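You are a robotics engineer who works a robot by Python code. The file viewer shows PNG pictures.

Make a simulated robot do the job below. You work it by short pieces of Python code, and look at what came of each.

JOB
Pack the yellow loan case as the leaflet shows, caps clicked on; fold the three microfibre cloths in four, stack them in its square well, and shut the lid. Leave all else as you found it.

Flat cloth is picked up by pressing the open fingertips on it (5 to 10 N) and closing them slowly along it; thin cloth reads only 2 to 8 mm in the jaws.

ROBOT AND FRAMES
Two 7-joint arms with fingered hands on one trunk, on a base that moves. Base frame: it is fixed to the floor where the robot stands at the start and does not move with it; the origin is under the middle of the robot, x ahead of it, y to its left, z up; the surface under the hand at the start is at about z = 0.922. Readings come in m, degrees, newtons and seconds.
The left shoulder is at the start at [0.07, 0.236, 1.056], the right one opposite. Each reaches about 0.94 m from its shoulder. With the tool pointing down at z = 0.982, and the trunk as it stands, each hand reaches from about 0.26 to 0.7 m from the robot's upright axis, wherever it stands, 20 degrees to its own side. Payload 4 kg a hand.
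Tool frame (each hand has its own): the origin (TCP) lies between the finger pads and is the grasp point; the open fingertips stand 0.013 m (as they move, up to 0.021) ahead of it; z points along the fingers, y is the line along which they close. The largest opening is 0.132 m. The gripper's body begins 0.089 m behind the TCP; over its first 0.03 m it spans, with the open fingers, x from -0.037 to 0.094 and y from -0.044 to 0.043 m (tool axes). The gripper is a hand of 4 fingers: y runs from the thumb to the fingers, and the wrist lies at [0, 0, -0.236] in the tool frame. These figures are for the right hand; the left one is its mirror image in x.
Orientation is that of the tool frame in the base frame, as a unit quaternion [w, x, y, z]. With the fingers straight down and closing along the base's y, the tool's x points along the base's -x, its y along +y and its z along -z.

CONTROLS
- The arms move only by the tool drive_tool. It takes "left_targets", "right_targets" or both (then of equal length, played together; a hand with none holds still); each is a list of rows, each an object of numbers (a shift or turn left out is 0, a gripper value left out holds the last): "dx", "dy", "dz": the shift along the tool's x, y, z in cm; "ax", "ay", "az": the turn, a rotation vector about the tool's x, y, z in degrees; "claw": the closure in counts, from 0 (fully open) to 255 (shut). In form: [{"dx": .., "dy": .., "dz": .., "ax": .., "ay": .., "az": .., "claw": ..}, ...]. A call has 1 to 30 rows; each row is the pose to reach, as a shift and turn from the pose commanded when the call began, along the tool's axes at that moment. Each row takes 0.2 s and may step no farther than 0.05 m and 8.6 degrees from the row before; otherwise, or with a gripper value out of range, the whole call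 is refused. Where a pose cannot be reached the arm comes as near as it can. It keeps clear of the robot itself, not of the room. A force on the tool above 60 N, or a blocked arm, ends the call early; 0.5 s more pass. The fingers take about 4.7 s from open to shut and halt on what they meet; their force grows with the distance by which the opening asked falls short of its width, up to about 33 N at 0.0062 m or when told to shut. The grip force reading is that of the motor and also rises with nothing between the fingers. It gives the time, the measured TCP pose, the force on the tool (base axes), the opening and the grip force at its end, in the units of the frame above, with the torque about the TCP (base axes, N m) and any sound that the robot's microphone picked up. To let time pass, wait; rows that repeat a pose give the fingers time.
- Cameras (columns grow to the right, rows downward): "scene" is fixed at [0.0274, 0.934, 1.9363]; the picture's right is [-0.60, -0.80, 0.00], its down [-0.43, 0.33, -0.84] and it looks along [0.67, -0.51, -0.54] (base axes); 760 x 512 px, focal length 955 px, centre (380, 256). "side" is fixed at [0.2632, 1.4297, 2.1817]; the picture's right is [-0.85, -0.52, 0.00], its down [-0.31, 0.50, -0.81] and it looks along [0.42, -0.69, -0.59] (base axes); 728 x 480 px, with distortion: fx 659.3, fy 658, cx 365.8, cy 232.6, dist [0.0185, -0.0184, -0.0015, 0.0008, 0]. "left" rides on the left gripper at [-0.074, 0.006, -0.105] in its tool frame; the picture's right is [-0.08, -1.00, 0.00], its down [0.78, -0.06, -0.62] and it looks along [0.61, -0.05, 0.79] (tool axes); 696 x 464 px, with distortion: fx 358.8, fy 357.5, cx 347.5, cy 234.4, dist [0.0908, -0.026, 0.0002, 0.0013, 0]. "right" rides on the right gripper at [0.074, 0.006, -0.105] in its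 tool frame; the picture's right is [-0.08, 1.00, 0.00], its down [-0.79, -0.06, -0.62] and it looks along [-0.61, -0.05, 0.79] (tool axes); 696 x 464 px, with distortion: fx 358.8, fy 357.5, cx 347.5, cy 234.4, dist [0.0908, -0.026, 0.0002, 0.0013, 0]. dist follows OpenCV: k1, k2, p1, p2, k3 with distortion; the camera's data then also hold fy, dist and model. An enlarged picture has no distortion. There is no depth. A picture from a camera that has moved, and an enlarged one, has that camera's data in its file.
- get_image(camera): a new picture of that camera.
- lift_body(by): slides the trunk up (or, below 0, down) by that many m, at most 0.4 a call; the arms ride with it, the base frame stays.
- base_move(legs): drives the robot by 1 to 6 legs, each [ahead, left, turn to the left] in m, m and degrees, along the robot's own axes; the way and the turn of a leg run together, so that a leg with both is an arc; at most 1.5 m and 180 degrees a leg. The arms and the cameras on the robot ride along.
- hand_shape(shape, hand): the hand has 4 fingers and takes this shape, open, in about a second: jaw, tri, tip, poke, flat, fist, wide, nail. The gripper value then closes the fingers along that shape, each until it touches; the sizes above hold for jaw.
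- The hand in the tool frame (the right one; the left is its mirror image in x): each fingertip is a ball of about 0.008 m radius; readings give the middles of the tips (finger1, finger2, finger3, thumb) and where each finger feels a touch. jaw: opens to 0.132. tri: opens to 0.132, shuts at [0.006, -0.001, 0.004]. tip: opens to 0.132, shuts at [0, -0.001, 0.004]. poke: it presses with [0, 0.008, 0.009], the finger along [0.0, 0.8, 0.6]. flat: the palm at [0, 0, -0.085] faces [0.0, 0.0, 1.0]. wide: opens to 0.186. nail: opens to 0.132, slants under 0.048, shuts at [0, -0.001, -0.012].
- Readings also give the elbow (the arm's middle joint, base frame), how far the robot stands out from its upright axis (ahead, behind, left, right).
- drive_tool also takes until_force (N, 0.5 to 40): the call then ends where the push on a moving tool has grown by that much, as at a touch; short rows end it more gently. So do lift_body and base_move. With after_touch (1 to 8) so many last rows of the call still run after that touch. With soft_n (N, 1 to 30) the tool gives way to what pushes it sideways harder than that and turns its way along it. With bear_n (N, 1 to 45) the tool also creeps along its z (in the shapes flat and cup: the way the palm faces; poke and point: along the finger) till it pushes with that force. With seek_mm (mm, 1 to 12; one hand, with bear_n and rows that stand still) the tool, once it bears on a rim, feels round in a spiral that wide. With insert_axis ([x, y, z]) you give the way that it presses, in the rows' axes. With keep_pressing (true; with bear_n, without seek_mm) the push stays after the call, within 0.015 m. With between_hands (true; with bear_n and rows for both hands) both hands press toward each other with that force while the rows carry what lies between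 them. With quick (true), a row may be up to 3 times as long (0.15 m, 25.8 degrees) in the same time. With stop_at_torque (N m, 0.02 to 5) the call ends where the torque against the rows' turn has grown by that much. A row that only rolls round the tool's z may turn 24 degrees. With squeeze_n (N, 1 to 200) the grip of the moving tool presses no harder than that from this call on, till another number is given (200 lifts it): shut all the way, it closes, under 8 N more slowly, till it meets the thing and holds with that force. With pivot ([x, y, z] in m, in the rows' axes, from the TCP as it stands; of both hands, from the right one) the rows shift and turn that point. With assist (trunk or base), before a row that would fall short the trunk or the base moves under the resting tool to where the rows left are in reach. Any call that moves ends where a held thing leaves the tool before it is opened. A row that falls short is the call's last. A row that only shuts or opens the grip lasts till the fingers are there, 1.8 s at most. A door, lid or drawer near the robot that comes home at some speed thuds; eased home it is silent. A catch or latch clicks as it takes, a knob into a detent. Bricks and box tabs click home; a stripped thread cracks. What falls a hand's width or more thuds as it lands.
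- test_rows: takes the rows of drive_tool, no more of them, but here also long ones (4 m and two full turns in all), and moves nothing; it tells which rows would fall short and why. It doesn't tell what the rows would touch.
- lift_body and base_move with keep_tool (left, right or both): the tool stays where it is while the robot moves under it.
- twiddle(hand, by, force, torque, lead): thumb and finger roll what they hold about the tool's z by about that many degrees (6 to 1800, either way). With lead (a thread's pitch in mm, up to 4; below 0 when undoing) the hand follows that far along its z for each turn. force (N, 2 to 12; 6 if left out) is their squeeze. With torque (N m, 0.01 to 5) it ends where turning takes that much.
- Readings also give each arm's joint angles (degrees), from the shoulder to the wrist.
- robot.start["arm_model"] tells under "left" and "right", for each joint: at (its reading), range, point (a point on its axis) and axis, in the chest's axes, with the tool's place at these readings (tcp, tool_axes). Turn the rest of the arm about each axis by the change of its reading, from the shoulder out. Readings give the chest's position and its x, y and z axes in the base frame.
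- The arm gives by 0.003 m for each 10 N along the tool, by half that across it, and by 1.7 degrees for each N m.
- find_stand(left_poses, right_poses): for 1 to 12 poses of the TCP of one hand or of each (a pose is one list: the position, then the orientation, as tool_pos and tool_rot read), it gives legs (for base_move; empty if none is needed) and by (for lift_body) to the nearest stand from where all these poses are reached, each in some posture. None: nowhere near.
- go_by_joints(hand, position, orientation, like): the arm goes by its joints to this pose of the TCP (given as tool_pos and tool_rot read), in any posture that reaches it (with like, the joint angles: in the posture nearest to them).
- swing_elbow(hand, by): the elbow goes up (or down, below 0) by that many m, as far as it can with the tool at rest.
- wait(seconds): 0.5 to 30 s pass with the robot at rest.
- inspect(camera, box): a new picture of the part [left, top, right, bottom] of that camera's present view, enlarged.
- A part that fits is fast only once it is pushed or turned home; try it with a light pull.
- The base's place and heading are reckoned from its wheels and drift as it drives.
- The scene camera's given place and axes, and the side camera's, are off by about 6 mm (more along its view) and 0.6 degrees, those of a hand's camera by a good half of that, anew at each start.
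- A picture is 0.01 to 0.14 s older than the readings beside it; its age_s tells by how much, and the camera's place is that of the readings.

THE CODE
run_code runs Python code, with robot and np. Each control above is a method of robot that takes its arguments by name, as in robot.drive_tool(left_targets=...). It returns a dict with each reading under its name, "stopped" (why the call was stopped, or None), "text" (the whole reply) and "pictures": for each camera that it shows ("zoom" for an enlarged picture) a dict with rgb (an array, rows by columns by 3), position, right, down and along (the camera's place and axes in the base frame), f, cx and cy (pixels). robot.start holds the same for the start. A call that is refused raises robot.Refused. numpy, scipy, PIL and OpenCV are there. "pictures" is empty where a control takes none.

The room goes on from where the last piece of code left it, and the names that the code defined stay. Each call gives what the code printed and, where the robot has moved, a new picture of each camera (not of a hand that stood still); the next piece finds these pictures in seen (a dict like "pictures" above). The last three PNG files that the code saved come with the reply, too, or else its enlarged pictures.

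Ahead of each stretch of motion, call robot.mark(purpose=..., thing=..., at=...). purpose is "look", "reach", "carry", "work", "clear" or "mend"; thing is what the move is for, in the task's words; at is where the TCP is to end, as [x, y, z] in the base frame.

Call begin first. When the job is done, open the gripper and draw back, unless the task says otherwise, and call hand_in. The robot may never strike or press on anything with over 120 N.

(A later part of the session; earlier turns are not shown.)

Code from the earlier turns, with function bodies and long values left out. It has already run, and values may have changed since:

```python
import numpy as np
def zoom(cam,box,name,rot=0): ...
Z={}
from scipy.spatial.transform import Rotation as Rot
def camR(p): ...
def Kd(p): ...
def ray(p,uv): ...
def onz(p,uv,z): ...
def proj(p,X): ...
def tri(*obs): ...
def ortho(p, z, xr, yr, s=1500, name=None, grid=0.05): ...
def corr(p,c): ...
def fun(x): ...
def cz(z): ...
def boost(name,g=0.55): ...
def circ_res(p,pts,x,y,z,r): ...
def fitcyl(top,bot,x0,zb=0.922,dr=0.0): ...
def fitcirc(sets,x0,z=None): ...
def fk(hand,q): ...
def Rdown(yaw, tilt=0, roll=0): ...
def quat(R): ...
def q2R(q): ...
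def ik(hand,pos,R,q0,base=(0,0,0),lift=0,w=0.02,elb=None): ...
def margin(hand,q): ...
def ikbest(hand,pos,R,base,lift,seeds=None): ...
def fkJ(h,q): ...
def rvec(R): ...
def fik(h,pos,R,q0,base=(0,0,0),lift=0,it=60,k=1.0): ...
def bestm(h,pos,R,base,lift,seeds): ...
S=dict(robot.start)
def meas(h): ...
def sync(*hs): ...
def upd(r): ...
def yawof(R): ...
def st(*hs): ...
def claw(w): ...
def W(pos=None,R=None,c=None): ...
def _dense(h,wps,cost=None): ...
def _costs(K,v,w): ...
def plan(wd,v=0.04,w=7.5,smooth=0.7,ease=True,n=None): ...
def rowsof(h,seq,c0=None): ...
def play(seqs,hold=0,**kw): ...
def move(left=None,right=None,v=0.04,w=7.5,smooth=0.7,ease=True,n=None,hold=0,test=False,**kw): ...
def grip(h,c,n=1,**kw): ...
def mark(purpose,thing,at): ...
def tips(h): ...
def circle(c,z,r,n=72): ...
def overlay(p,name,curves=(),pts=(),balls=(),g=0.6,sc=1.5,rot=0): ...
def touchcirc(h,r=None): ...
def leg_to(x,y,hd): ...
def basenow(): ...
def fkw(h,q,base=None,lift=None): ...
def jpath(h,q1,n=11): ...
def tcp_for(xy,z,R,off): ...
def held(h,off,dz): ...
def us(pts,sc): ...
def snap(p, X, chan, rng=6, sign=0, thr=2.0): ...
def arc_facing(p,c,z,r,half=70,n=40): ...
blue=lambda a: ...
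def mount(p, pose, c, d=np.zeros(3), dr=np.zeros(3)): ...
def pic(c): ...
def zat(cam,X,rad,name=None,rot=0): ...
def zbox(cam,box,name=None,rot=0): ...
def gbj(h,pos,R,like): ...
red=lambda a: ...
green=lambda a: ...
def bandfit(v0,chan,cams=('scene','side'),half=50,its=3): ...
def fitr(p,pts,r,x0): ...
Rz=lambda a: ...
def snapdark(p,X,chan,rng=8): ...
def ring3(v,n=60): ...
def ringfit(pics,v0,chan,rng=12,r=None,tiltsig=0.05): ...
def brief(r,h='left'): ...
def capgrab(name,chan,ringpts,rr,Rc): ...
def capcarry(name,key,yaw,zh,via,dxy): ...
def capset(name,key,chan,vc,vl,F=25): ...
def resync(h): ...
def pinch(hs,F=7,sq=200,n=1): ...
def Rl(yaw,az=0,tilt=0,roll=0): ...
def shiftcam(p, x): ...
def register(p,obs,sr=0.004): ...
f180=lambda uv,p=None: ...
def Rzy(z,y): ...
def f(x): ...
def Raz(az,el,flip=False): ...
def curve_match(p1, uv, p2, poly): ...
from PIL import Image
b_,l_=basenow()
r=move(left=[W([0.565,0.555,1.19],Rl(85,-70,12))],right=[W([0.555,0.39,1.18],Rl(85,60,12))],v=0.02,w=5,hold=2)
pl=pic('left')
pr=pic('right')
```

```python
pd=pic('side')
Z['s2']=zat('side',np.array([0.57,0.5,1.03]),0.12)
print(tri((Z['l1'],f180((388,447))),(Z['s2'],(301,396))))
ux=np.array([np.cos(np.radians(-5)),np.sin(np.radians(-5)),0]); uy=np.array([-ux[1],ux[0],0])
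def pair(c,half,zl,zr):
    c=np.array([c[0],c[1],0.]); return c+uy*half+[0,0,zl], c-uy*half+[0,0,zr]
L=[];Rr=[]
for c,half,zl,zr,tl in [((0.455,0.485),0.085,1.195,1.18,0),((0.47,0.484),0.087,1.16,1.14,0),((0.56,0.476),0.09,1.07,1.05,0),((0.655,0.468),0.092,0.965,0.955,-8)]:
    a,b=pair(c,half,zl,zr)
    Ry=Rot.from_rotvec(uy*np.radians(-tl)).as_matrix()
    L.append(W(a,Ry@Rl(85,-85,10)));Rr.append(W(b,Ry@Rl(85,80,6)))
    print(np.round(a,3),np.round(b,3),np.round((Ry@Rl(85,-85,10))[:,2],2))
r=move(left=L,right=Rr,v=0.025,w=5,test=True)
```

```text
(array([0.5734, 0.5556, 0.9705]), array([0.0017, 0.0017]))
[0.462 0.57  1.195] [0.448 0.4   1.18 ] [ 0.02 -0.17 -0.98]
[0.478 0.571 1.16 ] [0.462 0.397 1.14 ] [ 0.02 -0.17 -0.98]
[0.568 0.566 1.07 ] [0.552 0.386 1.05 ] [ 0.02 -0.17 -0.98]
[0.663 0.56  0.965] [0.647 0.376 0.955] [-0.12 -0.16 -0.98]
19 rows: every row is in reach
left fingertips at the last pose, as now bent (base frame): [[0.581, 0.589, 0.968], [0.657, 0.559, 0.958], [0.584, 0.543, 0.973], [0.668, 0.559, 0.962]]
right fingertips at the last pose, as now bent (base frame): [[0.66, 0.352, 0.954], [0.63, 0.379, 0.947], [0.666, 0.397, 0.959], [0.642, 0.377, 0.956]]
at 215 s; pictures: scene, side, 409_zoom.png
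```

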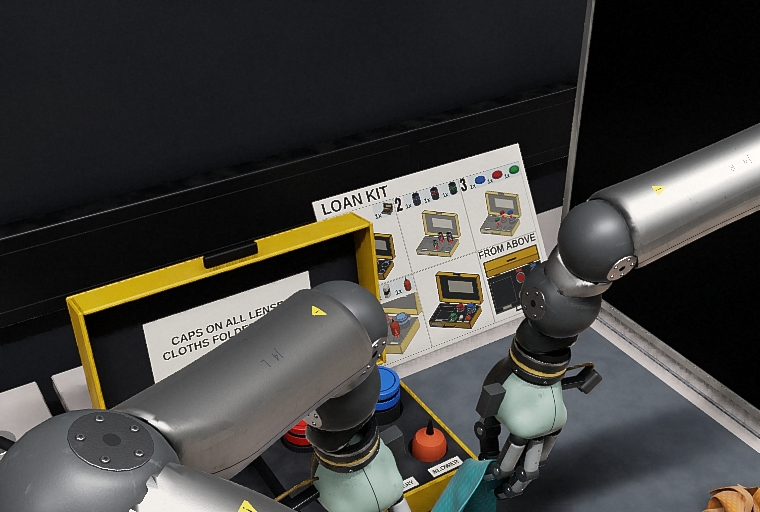

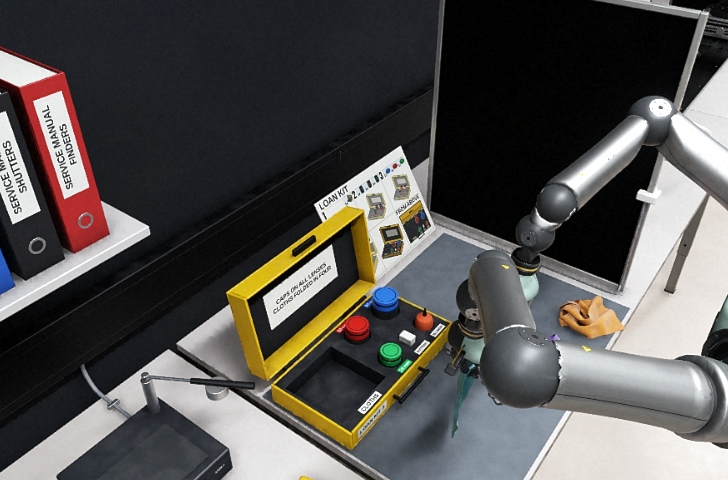

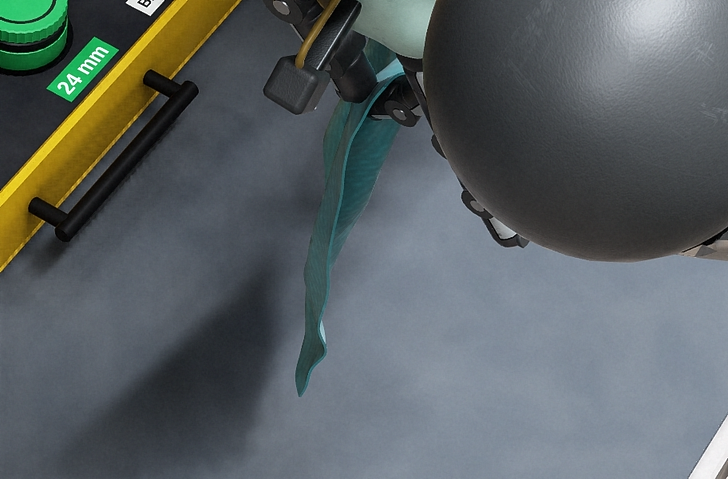

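```python
L=[];Rr=[]
for c,half,zl,zr,tl in [((0.445,0.486),0.084,1.18,1.17,0),((0.455,0.485),0.084,1.145,1.135,0),((0.56,0.476),0.085,1.055,1.04,0),((0.652,0.468),0.086,0.967,0.955,-8)]:
    a,b=pair(c,half,zl,zr)
    Ry=Rot.from_rotvec(uy*np.radians(-tl)).as_matrix()
    L.append(W(a,Ry@Rl(85,-85,10)));Rr.append(W(b,Ry@Rl(85,80,6)))
mark('work','teal cloth',list(a))
r=move(left=L,right=Rr,v=0.018,w=5,hold=1)
brief(r,'both')
zat('side',np.array([0.56,0.47,0.95]),0.18,'s2.png')
pl=pic('left');pr=pic('right')
Image.fromarray(np.ascontiguousarray(pl['rgb'][::-1,::-1])).resize((1044,696)).save('l.png')
Image.fromarray(np.ascontiguousarray(pr['rgb'][::-1,::-1])).resize((1044,696)).save('r.png')
```

```text
clock: 221.6
left_tool_pos: [0.6589, 0.5539, 0.9665]
left_tool_rot: [-0.099, -0.676, 0.73, -0.018]
left_wrist_force: [-0.1, 0.2, 0.8]
left_ft_torque: [-0.01, -0.05, 0.03]
left_width: 0.0
left_gripper_force: 33.0
left_fingertips: [[-0.0227, 0.0834, 0.0019], [0.0005, 0.0047, 0.0062], [0.0229, 0.0774, 0.0037], [0.0004, -0.0061, 0.0021]]
left_joint angles: [88.9, 23.6, -126.7, 65.7, -51.6, 24.3, -40.9]
left_elbow: [0.471, 0.724, 1.426]
right_tool_pos: [0.6445, 0.3828, 0.9556]
right_tool_rot: [-0.005, -0.671, 0.737, 0.08]
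right_wrist_force: [0.1, 0.6, -0.2]
right_ft_torque: [-0.1, 0.04, 0.06]
right_width: 0.0
right_gripper_force: 33.2
right_fingertips: [[0.0228, -0.0151, -0.003], [-0.0002, 0.0165, 0.0106], [-0.0229, -0.015, -0.0031], [-0.0004, 0.0048, 0.0]]
right_joint angles: [81.7, -13.0, -131.1, 35.0, -56.6, 34.5, -31.3]
right_elbow: [0.4201, 0.2411, 1.382]
chest position: [0.0457, 0.416, 1.4509]
at 222 s; pictures: scene, right, left, side, s2.png, l.png, r.png
```

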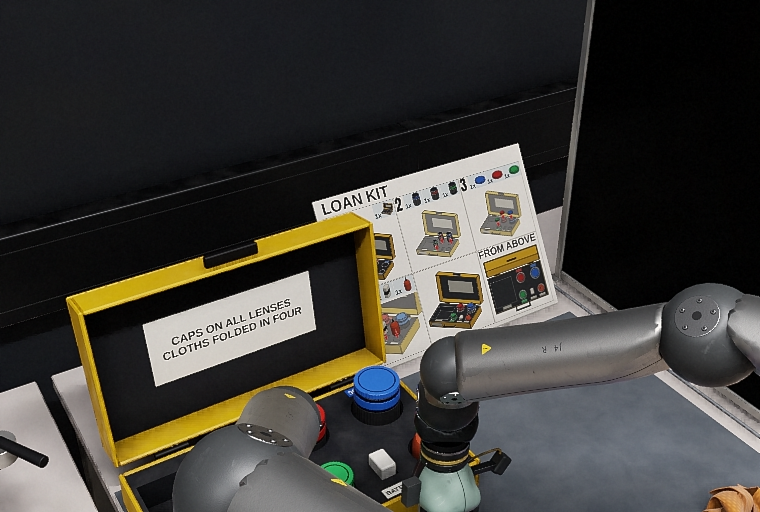

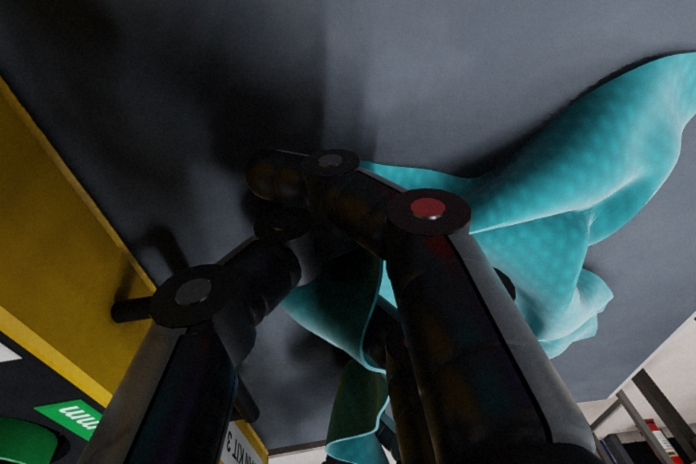

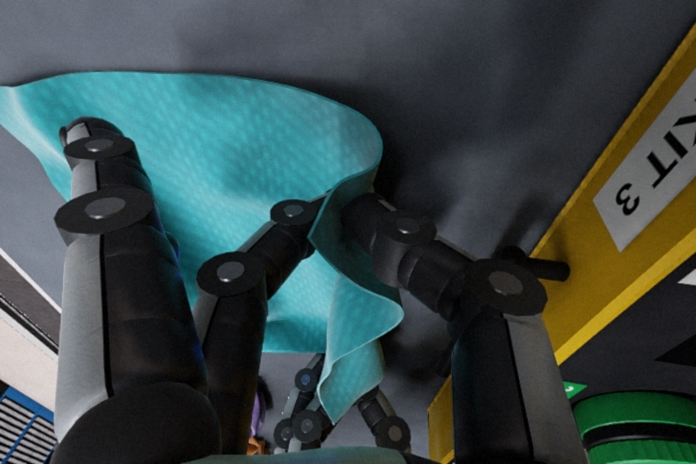

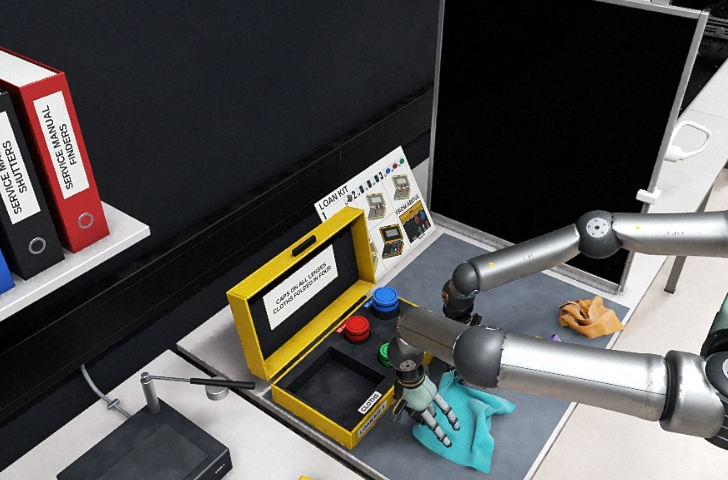

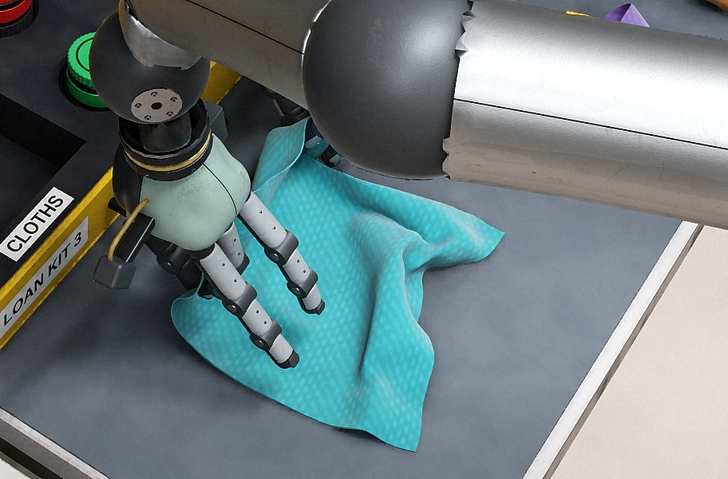

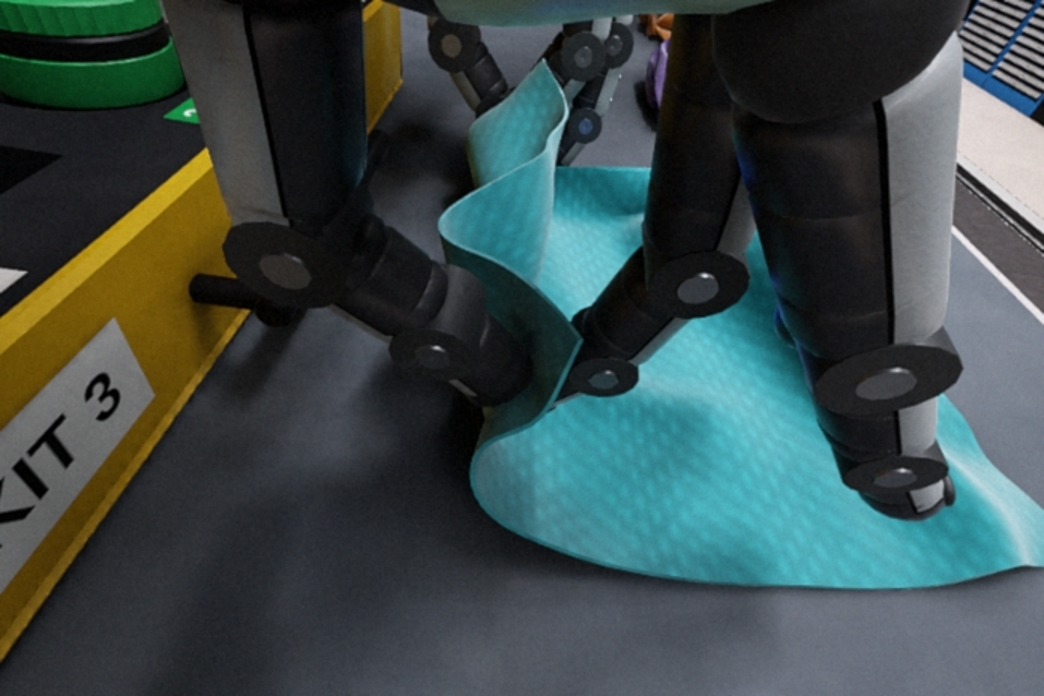

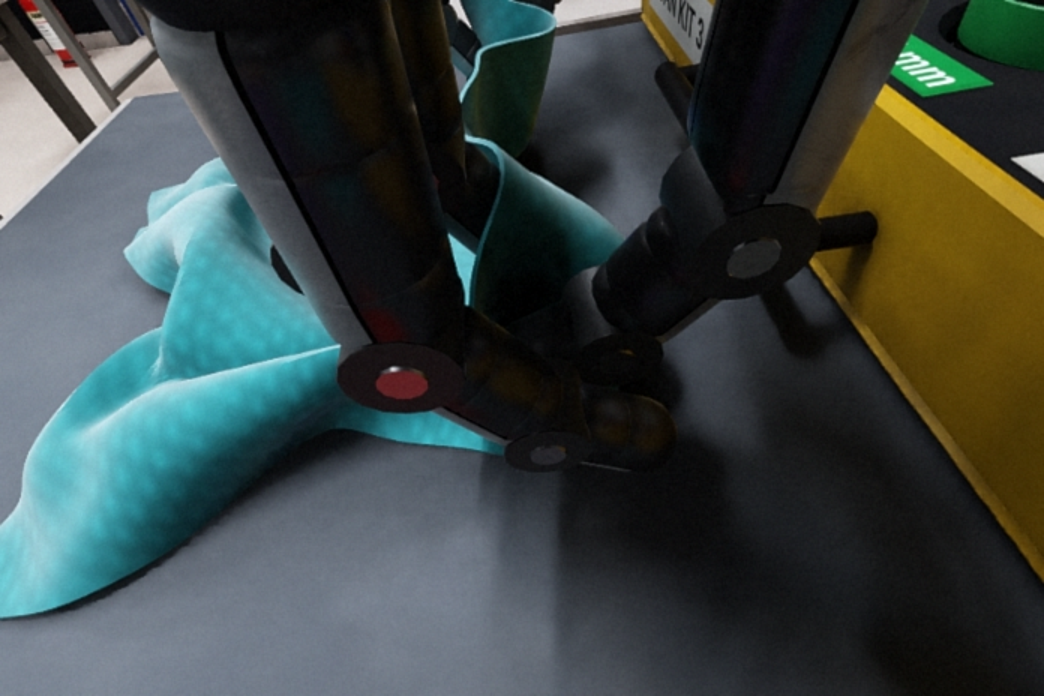

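```python
a,b=pair((0.655,0.468),0.104,0.95,0.948)
print(a,b)
Ry=Rot.from_rotvec(uy*np.radians(10)).as_matrix()
L=[W(a,Ry@Rl(85,-85,4))];Rr=[W(b,Ry@Rl(85,80,2))]
move(left=L,right=Rr,v=0.008,w=5,test=True)
mark('work','teal cloth',list(a))
r=move(left=L,right=Rr,v=0.008,w=5,hold=1)
brief(r,'both')
zat('side',np.array([0.56,0.47,0.95]),0.18,'s2.png')
pl=pic('left');pr=pic('right')
Image.fromarray(np.ascontiguousarray(pl['rgb'][::-1,::-1])).resize((1044,696)).save('l.png')
Image.fromarray(np.ascontiguousarray(pr['rgb'][::-1,::-1])).resize((1044,696)).save('r.png')
```

```text
[0.6641 0.5716 0.95  ] [0.6459 0.3644 0.948 ]
5 rows: every row is in reach
left fingertips at the last pose, as now bent (base frame): [[0.582, 0.602, 0.96], [0.658, 0.572, 0.943], [0.585, 0.555, 0.959], [0.669, 0.571, 0.946]]
right fingertips at the last pose, as now bent (base frame): [[0.659, 0.34, 0.948], [0.629, 0.366, 0.941], [0.665, 0.386, 0.949], [0.641, 0.365, 0.949]]
clock: 223.4
left_tool_pos: [0.6641, 0.5709, 0.9497]
left_tool_rot: [-0.081, -0.675, 0.733, 0.038]
left_wrist_force: [-0.1, -2.6, 0.9]
left_ft_torque: [0.02, -0.05, 0.0]
left_width: 0.0
left_gripper_force: 33.2
left_fingertips: [[-0.0227, 0.0834, 0.0019], [0.0005, 0.0047, 0.0062], [0.0229, 0.0774, 0.0037], [0.0004, -0.0061, 0.0021]]
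left_joint angles: [85.1, 17.3, -126.7, 53.6, -59.5, 26.6, -47.1]
left_elbow: [0.475, 0.6871, 1.403]
right_tool_pos: [0.6439, 0.3659, 0.9484]
right_tool_rot: [-0.043, -0.673, 0.735, 0.075]
right_wrist_force: [0.1, 3.5, -0.6]
right_ft_torque: [-0.15, 0.03, 0.07]
right_width: 0.0
right_gripper_force: 32.8
right_fingertips: [[0.0228, -0.0151, -0.003], [-0.0002, 0.0165, 0.0106], [-0.0228, -0.0154, -0.0014], [0.0, 0.0041, -0.0008]]
right_joint angles: [78.8, -19.1, -145.5, 24.6, -54.7, 48.0, -30.0]
right_elbow: [0.4073, 0.2719, 1.363]
chest position: [0.0459, 0.4159, 1.4508]
at 224 s; pictures: scene, right, left, side, s2.png, l.png, r.png
```

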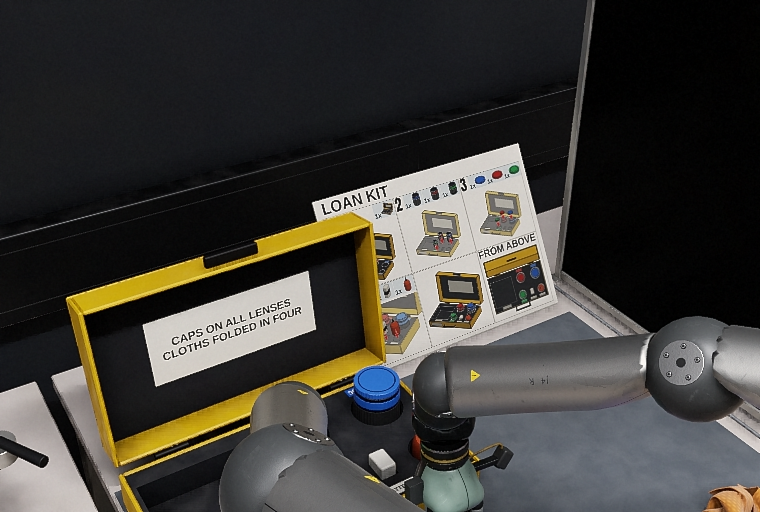

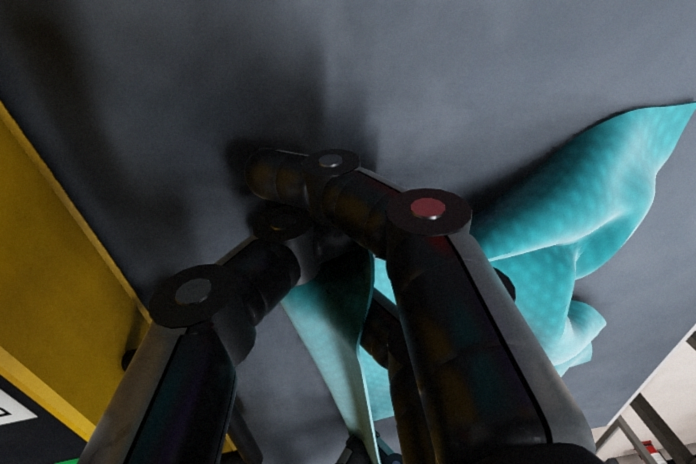

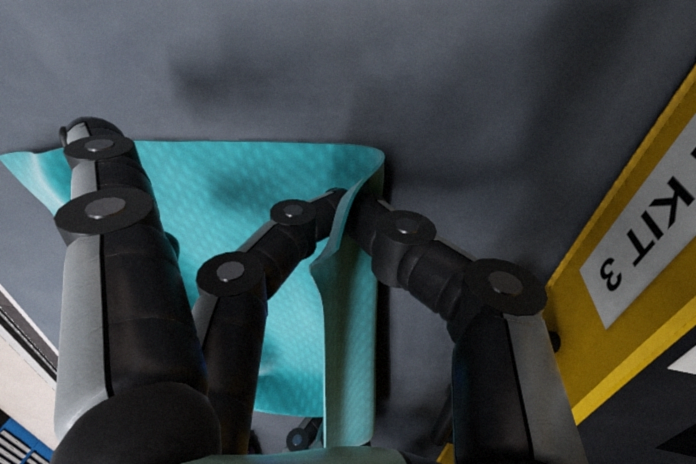

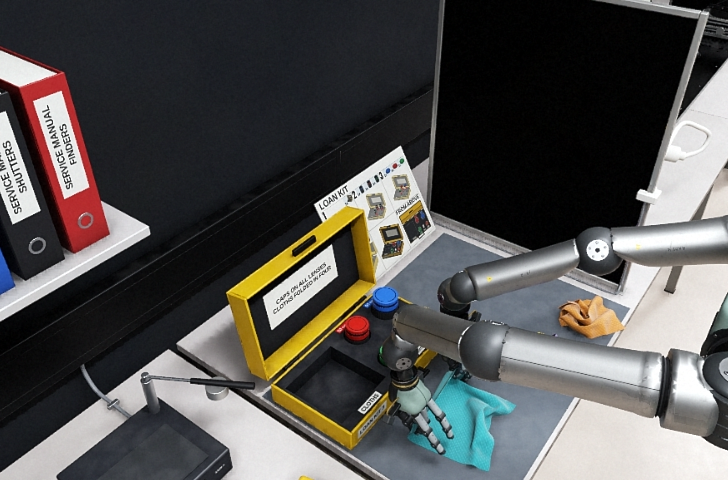

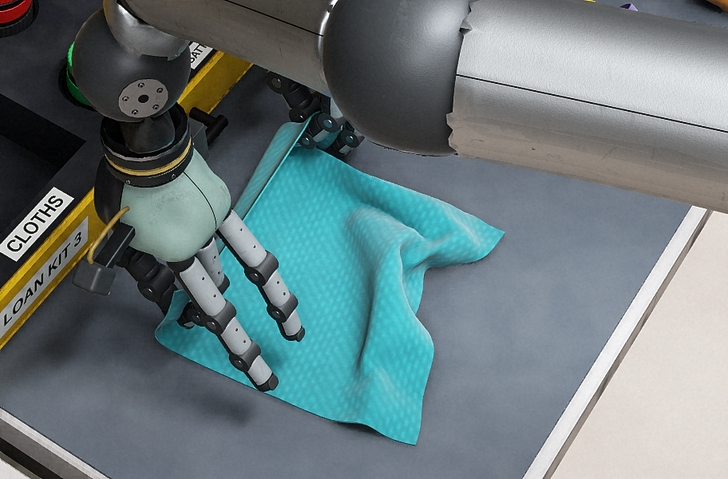

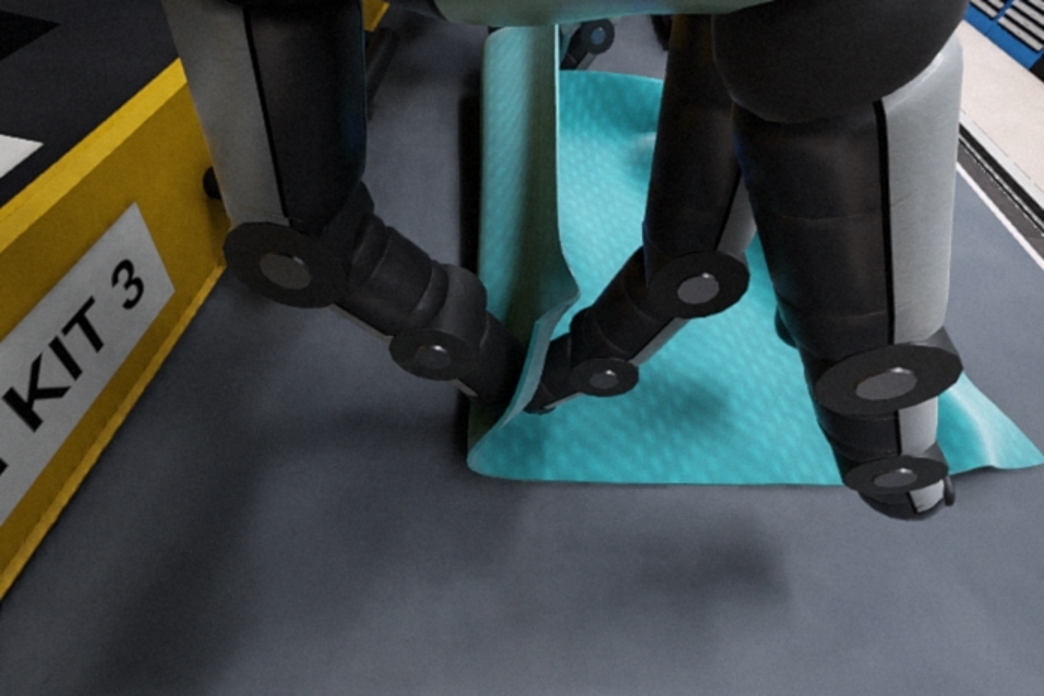

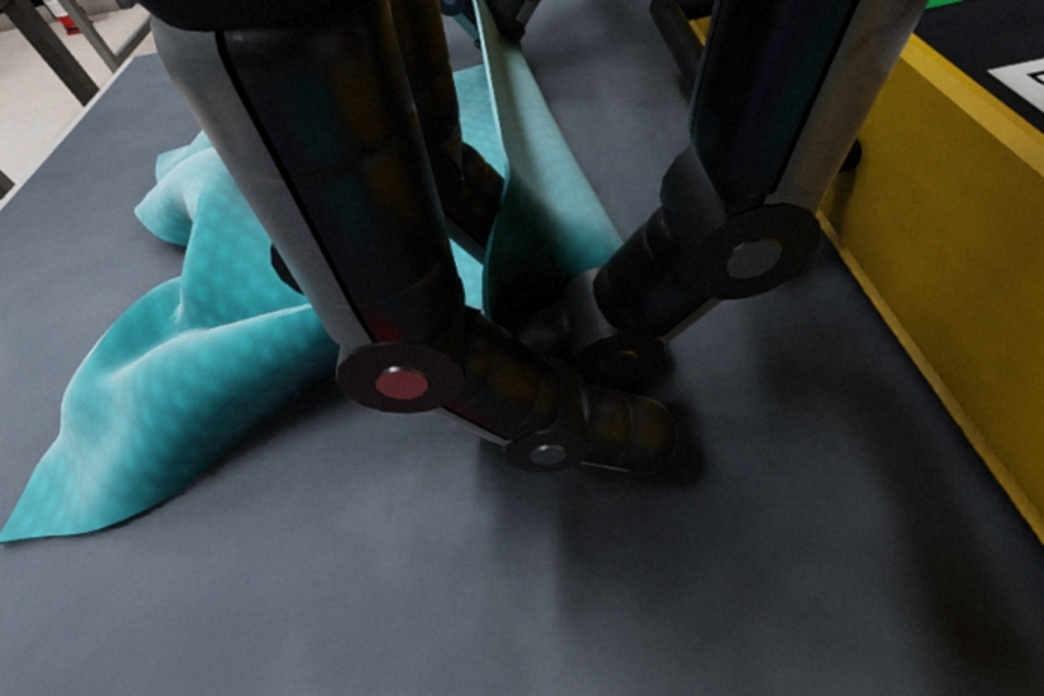

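```python
a,b=pair((0.635,0.468),0.101,1.18,1.18)
a0,b0=pair((0.645,0.468),0.1015,1.0,1.0)
L=[W(a0,Ry@Rl(85,-85,4)),W(a,Rl(85,-45,10))];Rr=[W(b0,Ry@Rl(85,80,2)),W(b,Rl(85,45,10))]
move(left=L,right=Rr,v=0.02,w=5,test=True)
mark('work','teal cloth',list(a))
r=move(left=L,right=Rr,v=0.02,w=5,hold=2)
brief(r,'both')
zat('side',np.array([0.62,0.47,1.03]),0.18,'s2.png')
pl=pic('left');pr=pic('right')
Image.fromarray(np.ascontiguousarray(pl['rgb'][::-1,::-1])).resize((1044,696)).save('l.png')
Image.fromarray(np.ascontiguousarray(pr['rgb'][::-1,::-1])).resize((1044,696)).save('r.png')
```

```text
14 rows: every row is in reach
left fingertips at the last pose, as now bent (base frame): [[0.563, 0.598, 1.164], [0.639, 0.568, 1.172], [0.566, 0.551, 1.168], [0.649, 0.568, 1.179]]
right fingertips at the last pose, as now bent (base frame): [[0.639, 0.343, 1.182], [0.611, 0.37, 1.168], [0.641, 0.388, 1.187], [0.621, 0.368, 1.18]]
clock: 229.3
left_tool_pos: [0.6435, 0.5686, 1.18]
left_tool_rot: [0.005, -0.671, 0.736, -0.088]
left_wrist_force: [0.1, -2.5, 0.6]
left_mean force: [-0.06, -2.57, 0.7]
left_ft_torque: [-0.05, 0.08, -0.02]
left_width: 0.0
left_gripper_force: 33.1
left_fingertips: [[-0.0227, 0.0834, 0.0019], [0.0005, 0.0049, 0.0076], [0.0229, 0.0774, 0.0037], [-0.0001, -0.0049, 0.0003]]
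left_joint angles: [110.0, 41.6, -112.3, 99.4, -69.1, 9.7, -31.3]
left_elbow: [0.419, 0.823, 1.536]
right_tool_pos: [0.6246, 0.3671, 1.181]
right_tool_rot: [0.088, -0.674, 0.733, 0.004]
right_wrist_force: [0.2, 3.0, -0.7]
right_mean force: [0.16, 3.15, -0.55]
right_ft_torque: [-0.13, 0.02, 0.01]
right_width: 0.0
right_gripper_force: 32.9
right_fingertips: [[0.0228, -0.0151, -0.003], [-0.0002, 0.0165, 0.0106], [-0.0232, -0.0145, -0.0018], [0.0003, 0.0048, -0.0008]]
right_joint angles: [109.0, 10.7, -111.6, 86.2, -63.6, 15.3, -13.3]
right_elbow: [0.411, 0.1041, 1.554]
chest position: [0.0452, 0.4157, 1.4517]
at 230 s; pictures: scene, right, left, side, s2.png, l.png, r.png
```

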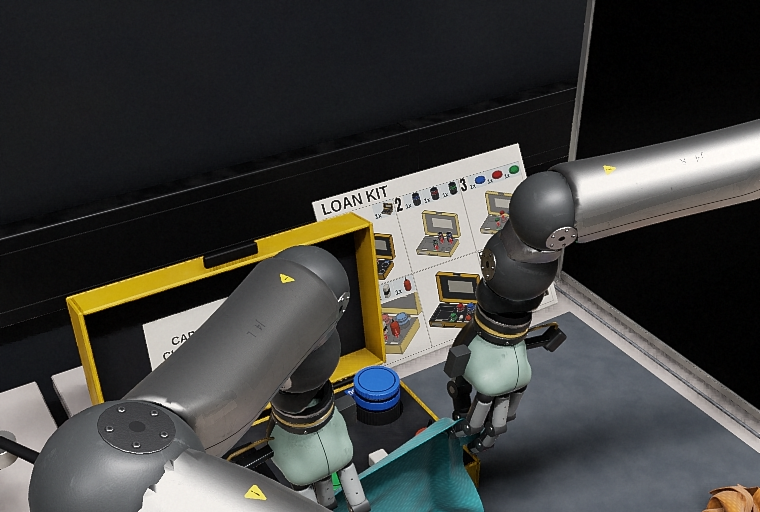

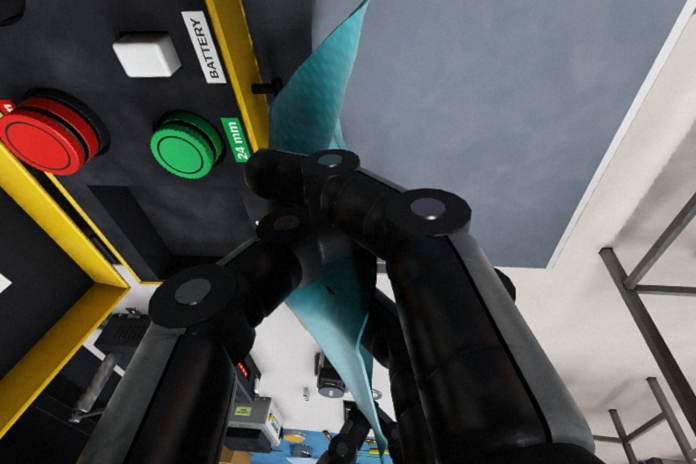

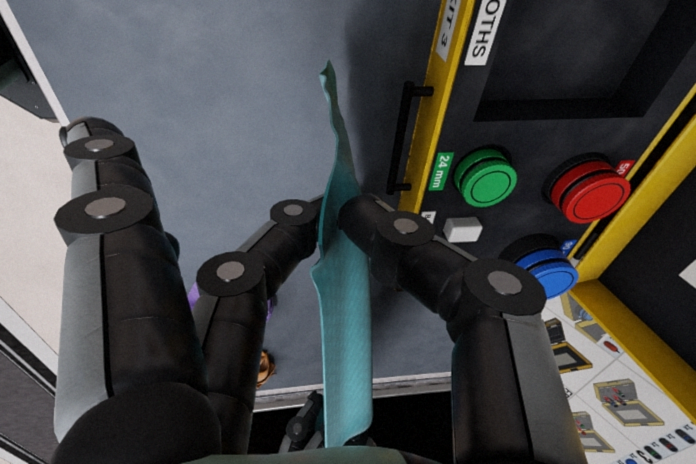

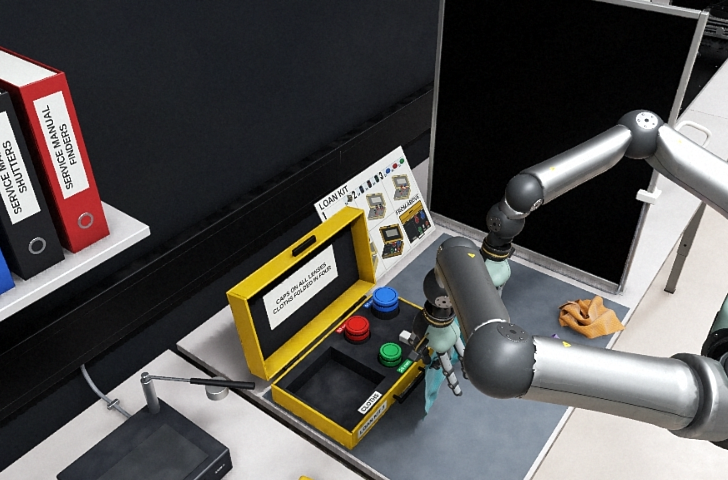

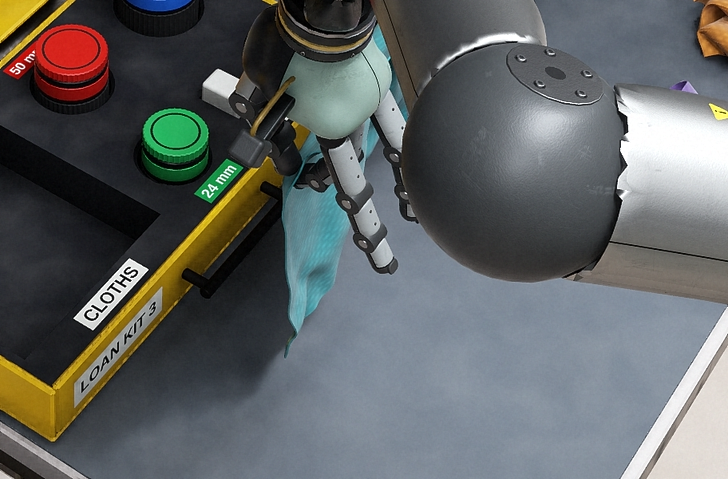

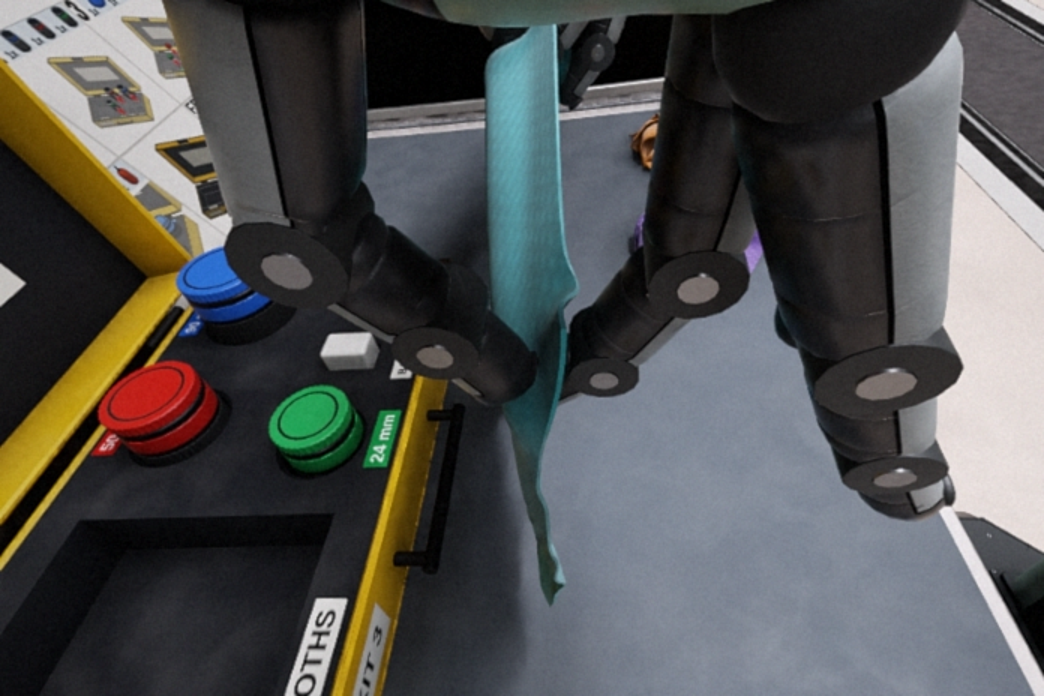

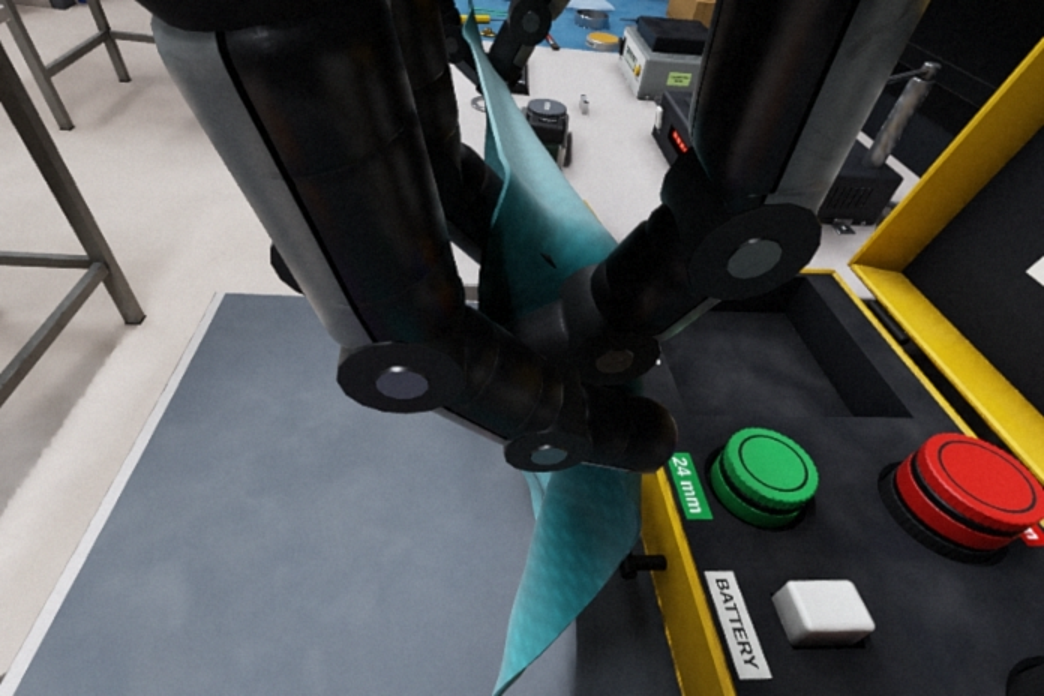

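```python
L=[];Rr=[]
for c,half,zl,zr in [((0.625,0.469),0.1005,1.155,1.16),((0.55,0.4755),0.1005,1.115,1.115),((0.465,0.483),0.1005,1.03,1.03)]:
    a,b=pair(c,half,zl,zr)
    L.append(W(a,Rl(85,-85,6)));Rr.append(W(b,Rl(85,80,5)))
move(left=L,right=Rr,v=0.016,w=5,test=True)
mark('work','teal cloth',list(a))
r=move(left=L,right=Rr,v=0.016,w=5,hold=1)
brief(r,'both')
Z['s2']=zat('side',np.array([0.53,0.47,0.95]),0.18,'s2.png')
pl=pic('left');pr=pic('right')
Image.fromarray(np.ascontiguousarray(pl['rgb'][::-1,::-1])).resize((1044,696)).save('l.png')
Image.fromarray(np.ascontiguousarray(pr['rgb'][::-1,::-1])).resize((1044,696)).save('r.png')
```

```text
17 rows: every row is in reach
left fingertips at the last pose, as now bent (base frame): [[0.392, 0.613, 1.024], [0.468, 0.583, 1.021], [0.395, 0.567, 1.026], [0.478, 0.583, 1.029]]
right fingertips at the last pose, as now bent (base frame): [[0.469, 0.358, 1.031], [0.44, 0.385, 1.02], [0.472, 0.404, 1.034], [0.451, 0.383, 1.03]]
clock: 235.6
left_tool_pos: [0.473, 0.5832, 1.0296]
left_tool_rot: [-0.033, -0.676, 0.736, -0.039]
left_wrist_force: [0.0, -1.6, 1.0]
left_ft_torque: [-0.07, -0.01, 0.0]
left_width: 0.0
left_gripper_force: 32.8
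left_fingertips: [[-0.0227, 0.0834, 0.0019], [-0.0002, 0.0053, 0.0074], [0.0229, 0.0774, 0.0037], [-0.0001, -0.0049, 0.0003]]
left_joint angles: [95.2, 49.8, -119.2, 122.1, -60.8, -9.0, -20.6]
left_elbow: [0.4019, 0.864, 1.458]
right_tool_pos: [0.4541, 0.382, 1.03]
right_tool_rot: [0.036, -0.674, 0.737, 0.026]
right_wrist_force: [0.3, 2.2, -0.4]
right_ft_torque: [-0.1, 0.04, 0.02]
right_width: 0.0
right_gripper_force: 33.2
right_fingertips: [[0.0228, -0.0151, -0.003], [-0.0002, 0.0165, 0.0106], [-0.0232, -0.0145, -0.0018], [0.0003, 0.0048, -0.0008]]
right_joint angles: [95.2, 10.7, -116.5, 108.7, -59.2, -4.3, 5.0]
right_elbow: [0.4251, 0.1018, 1.4688]
chest position: [0.0443, 0.4162, 1.4511]
at 236 s; pictures: scene, right, left, side, s2.png, l.png, r.png
```

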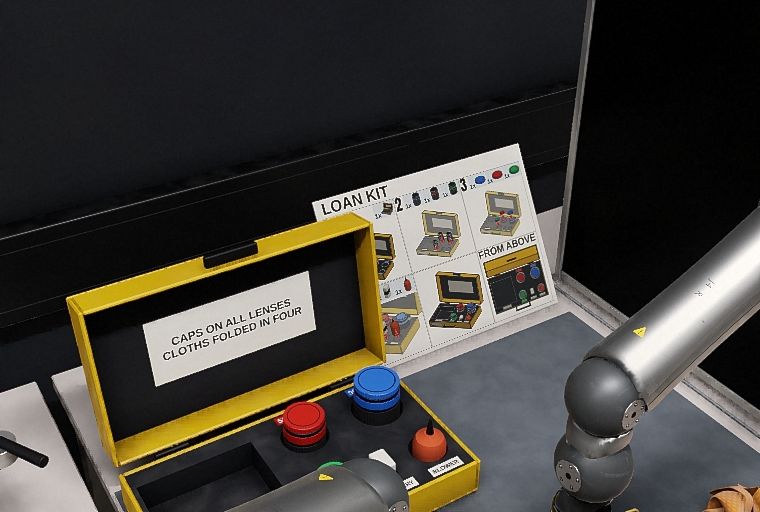

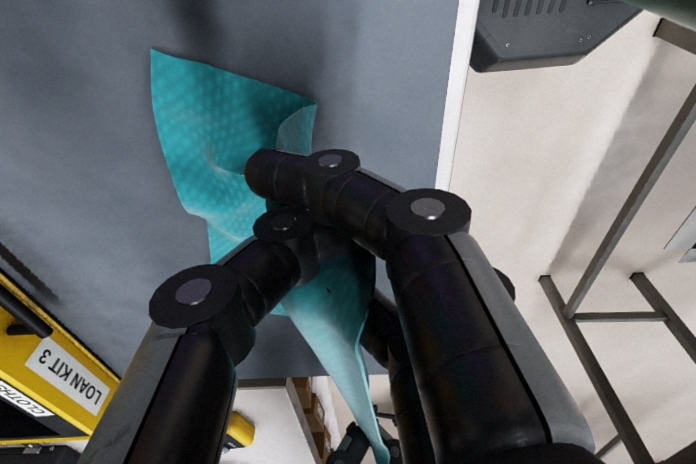

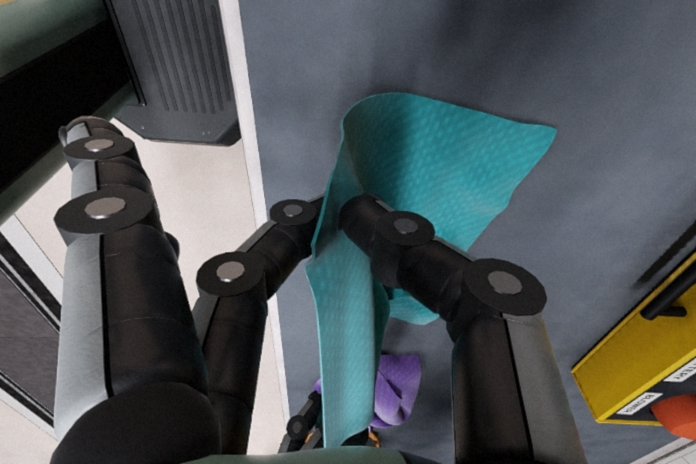

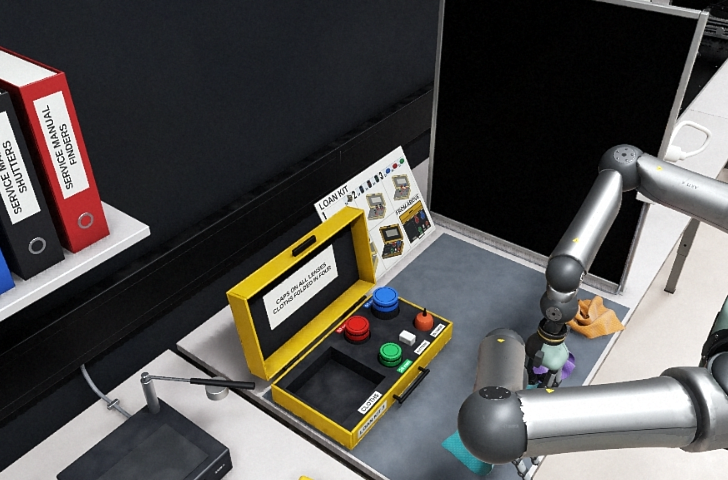

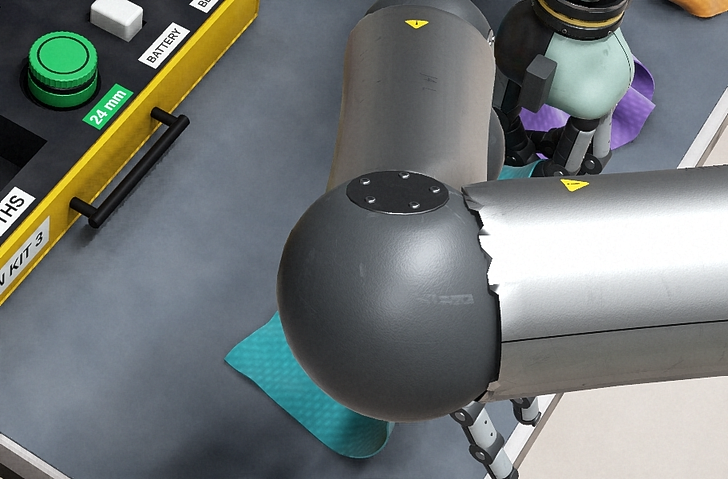

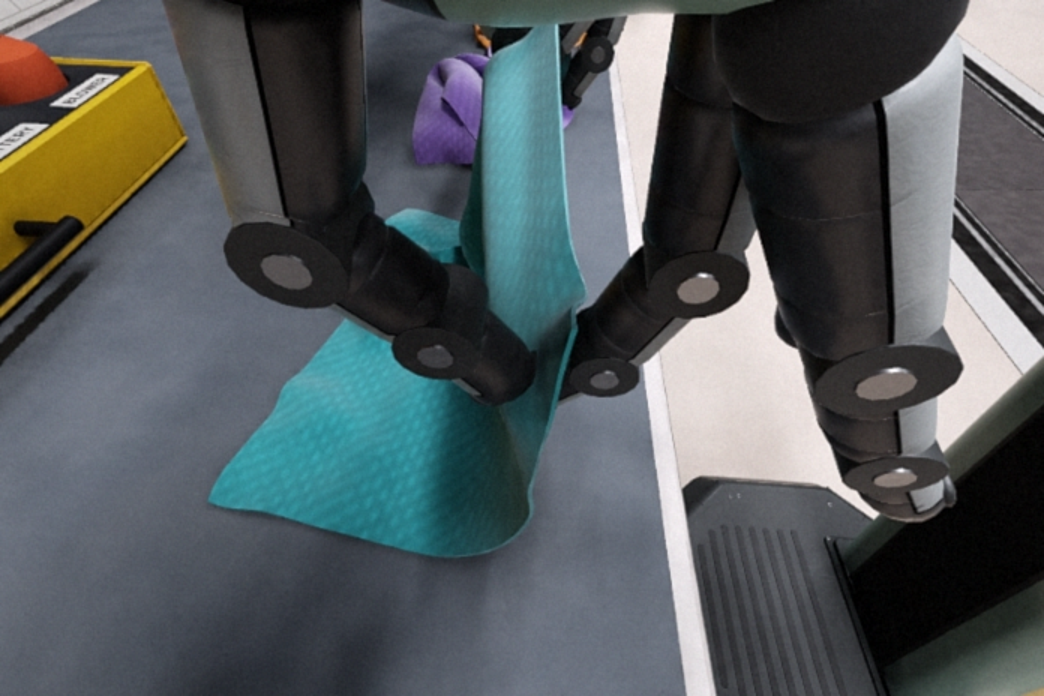

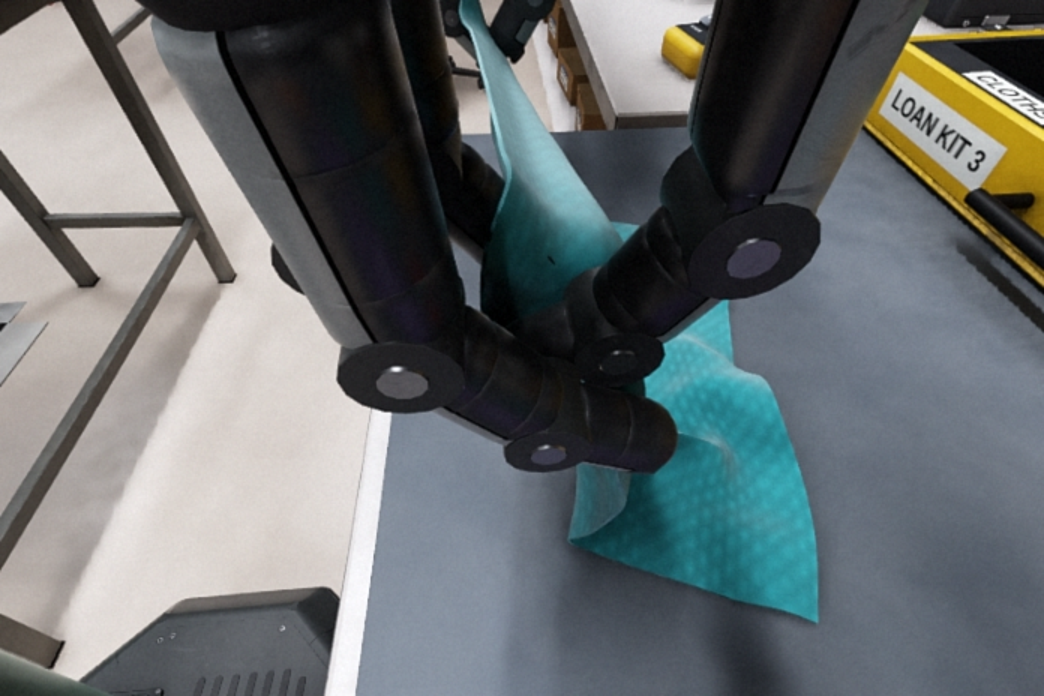

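```python
C_=onz(pl,(557,127),0.925); D_=onz(pr,(150,48),0.925)
print(C_,D_,np.linalg.norm(C_-D_))
print(onz(Z['s2'],(223,359),0.925))
print(onz(pl,(410,94),0.925),onz(pr,(316,101),0.93))
o1=ortho(pl,0.925,(0.42,0.70),(0.33,0.66),s=2500,name='o1.png')
o2=ortho(pr,0.925,(0.42,0.70),(0.33,0.66),s=2500,name='o2.png')
```

```text
[0.5955 0.5649 0.925 ] [0.5446 0.3421 0.925 ] 0.2285379791748088
[0.5991 0.5527 0.925 ]
[0.5071 0.587  0.925 ] [0.467  0.3782 0.93  ]
at 236 s; pictures: o1.png, o2.png
```

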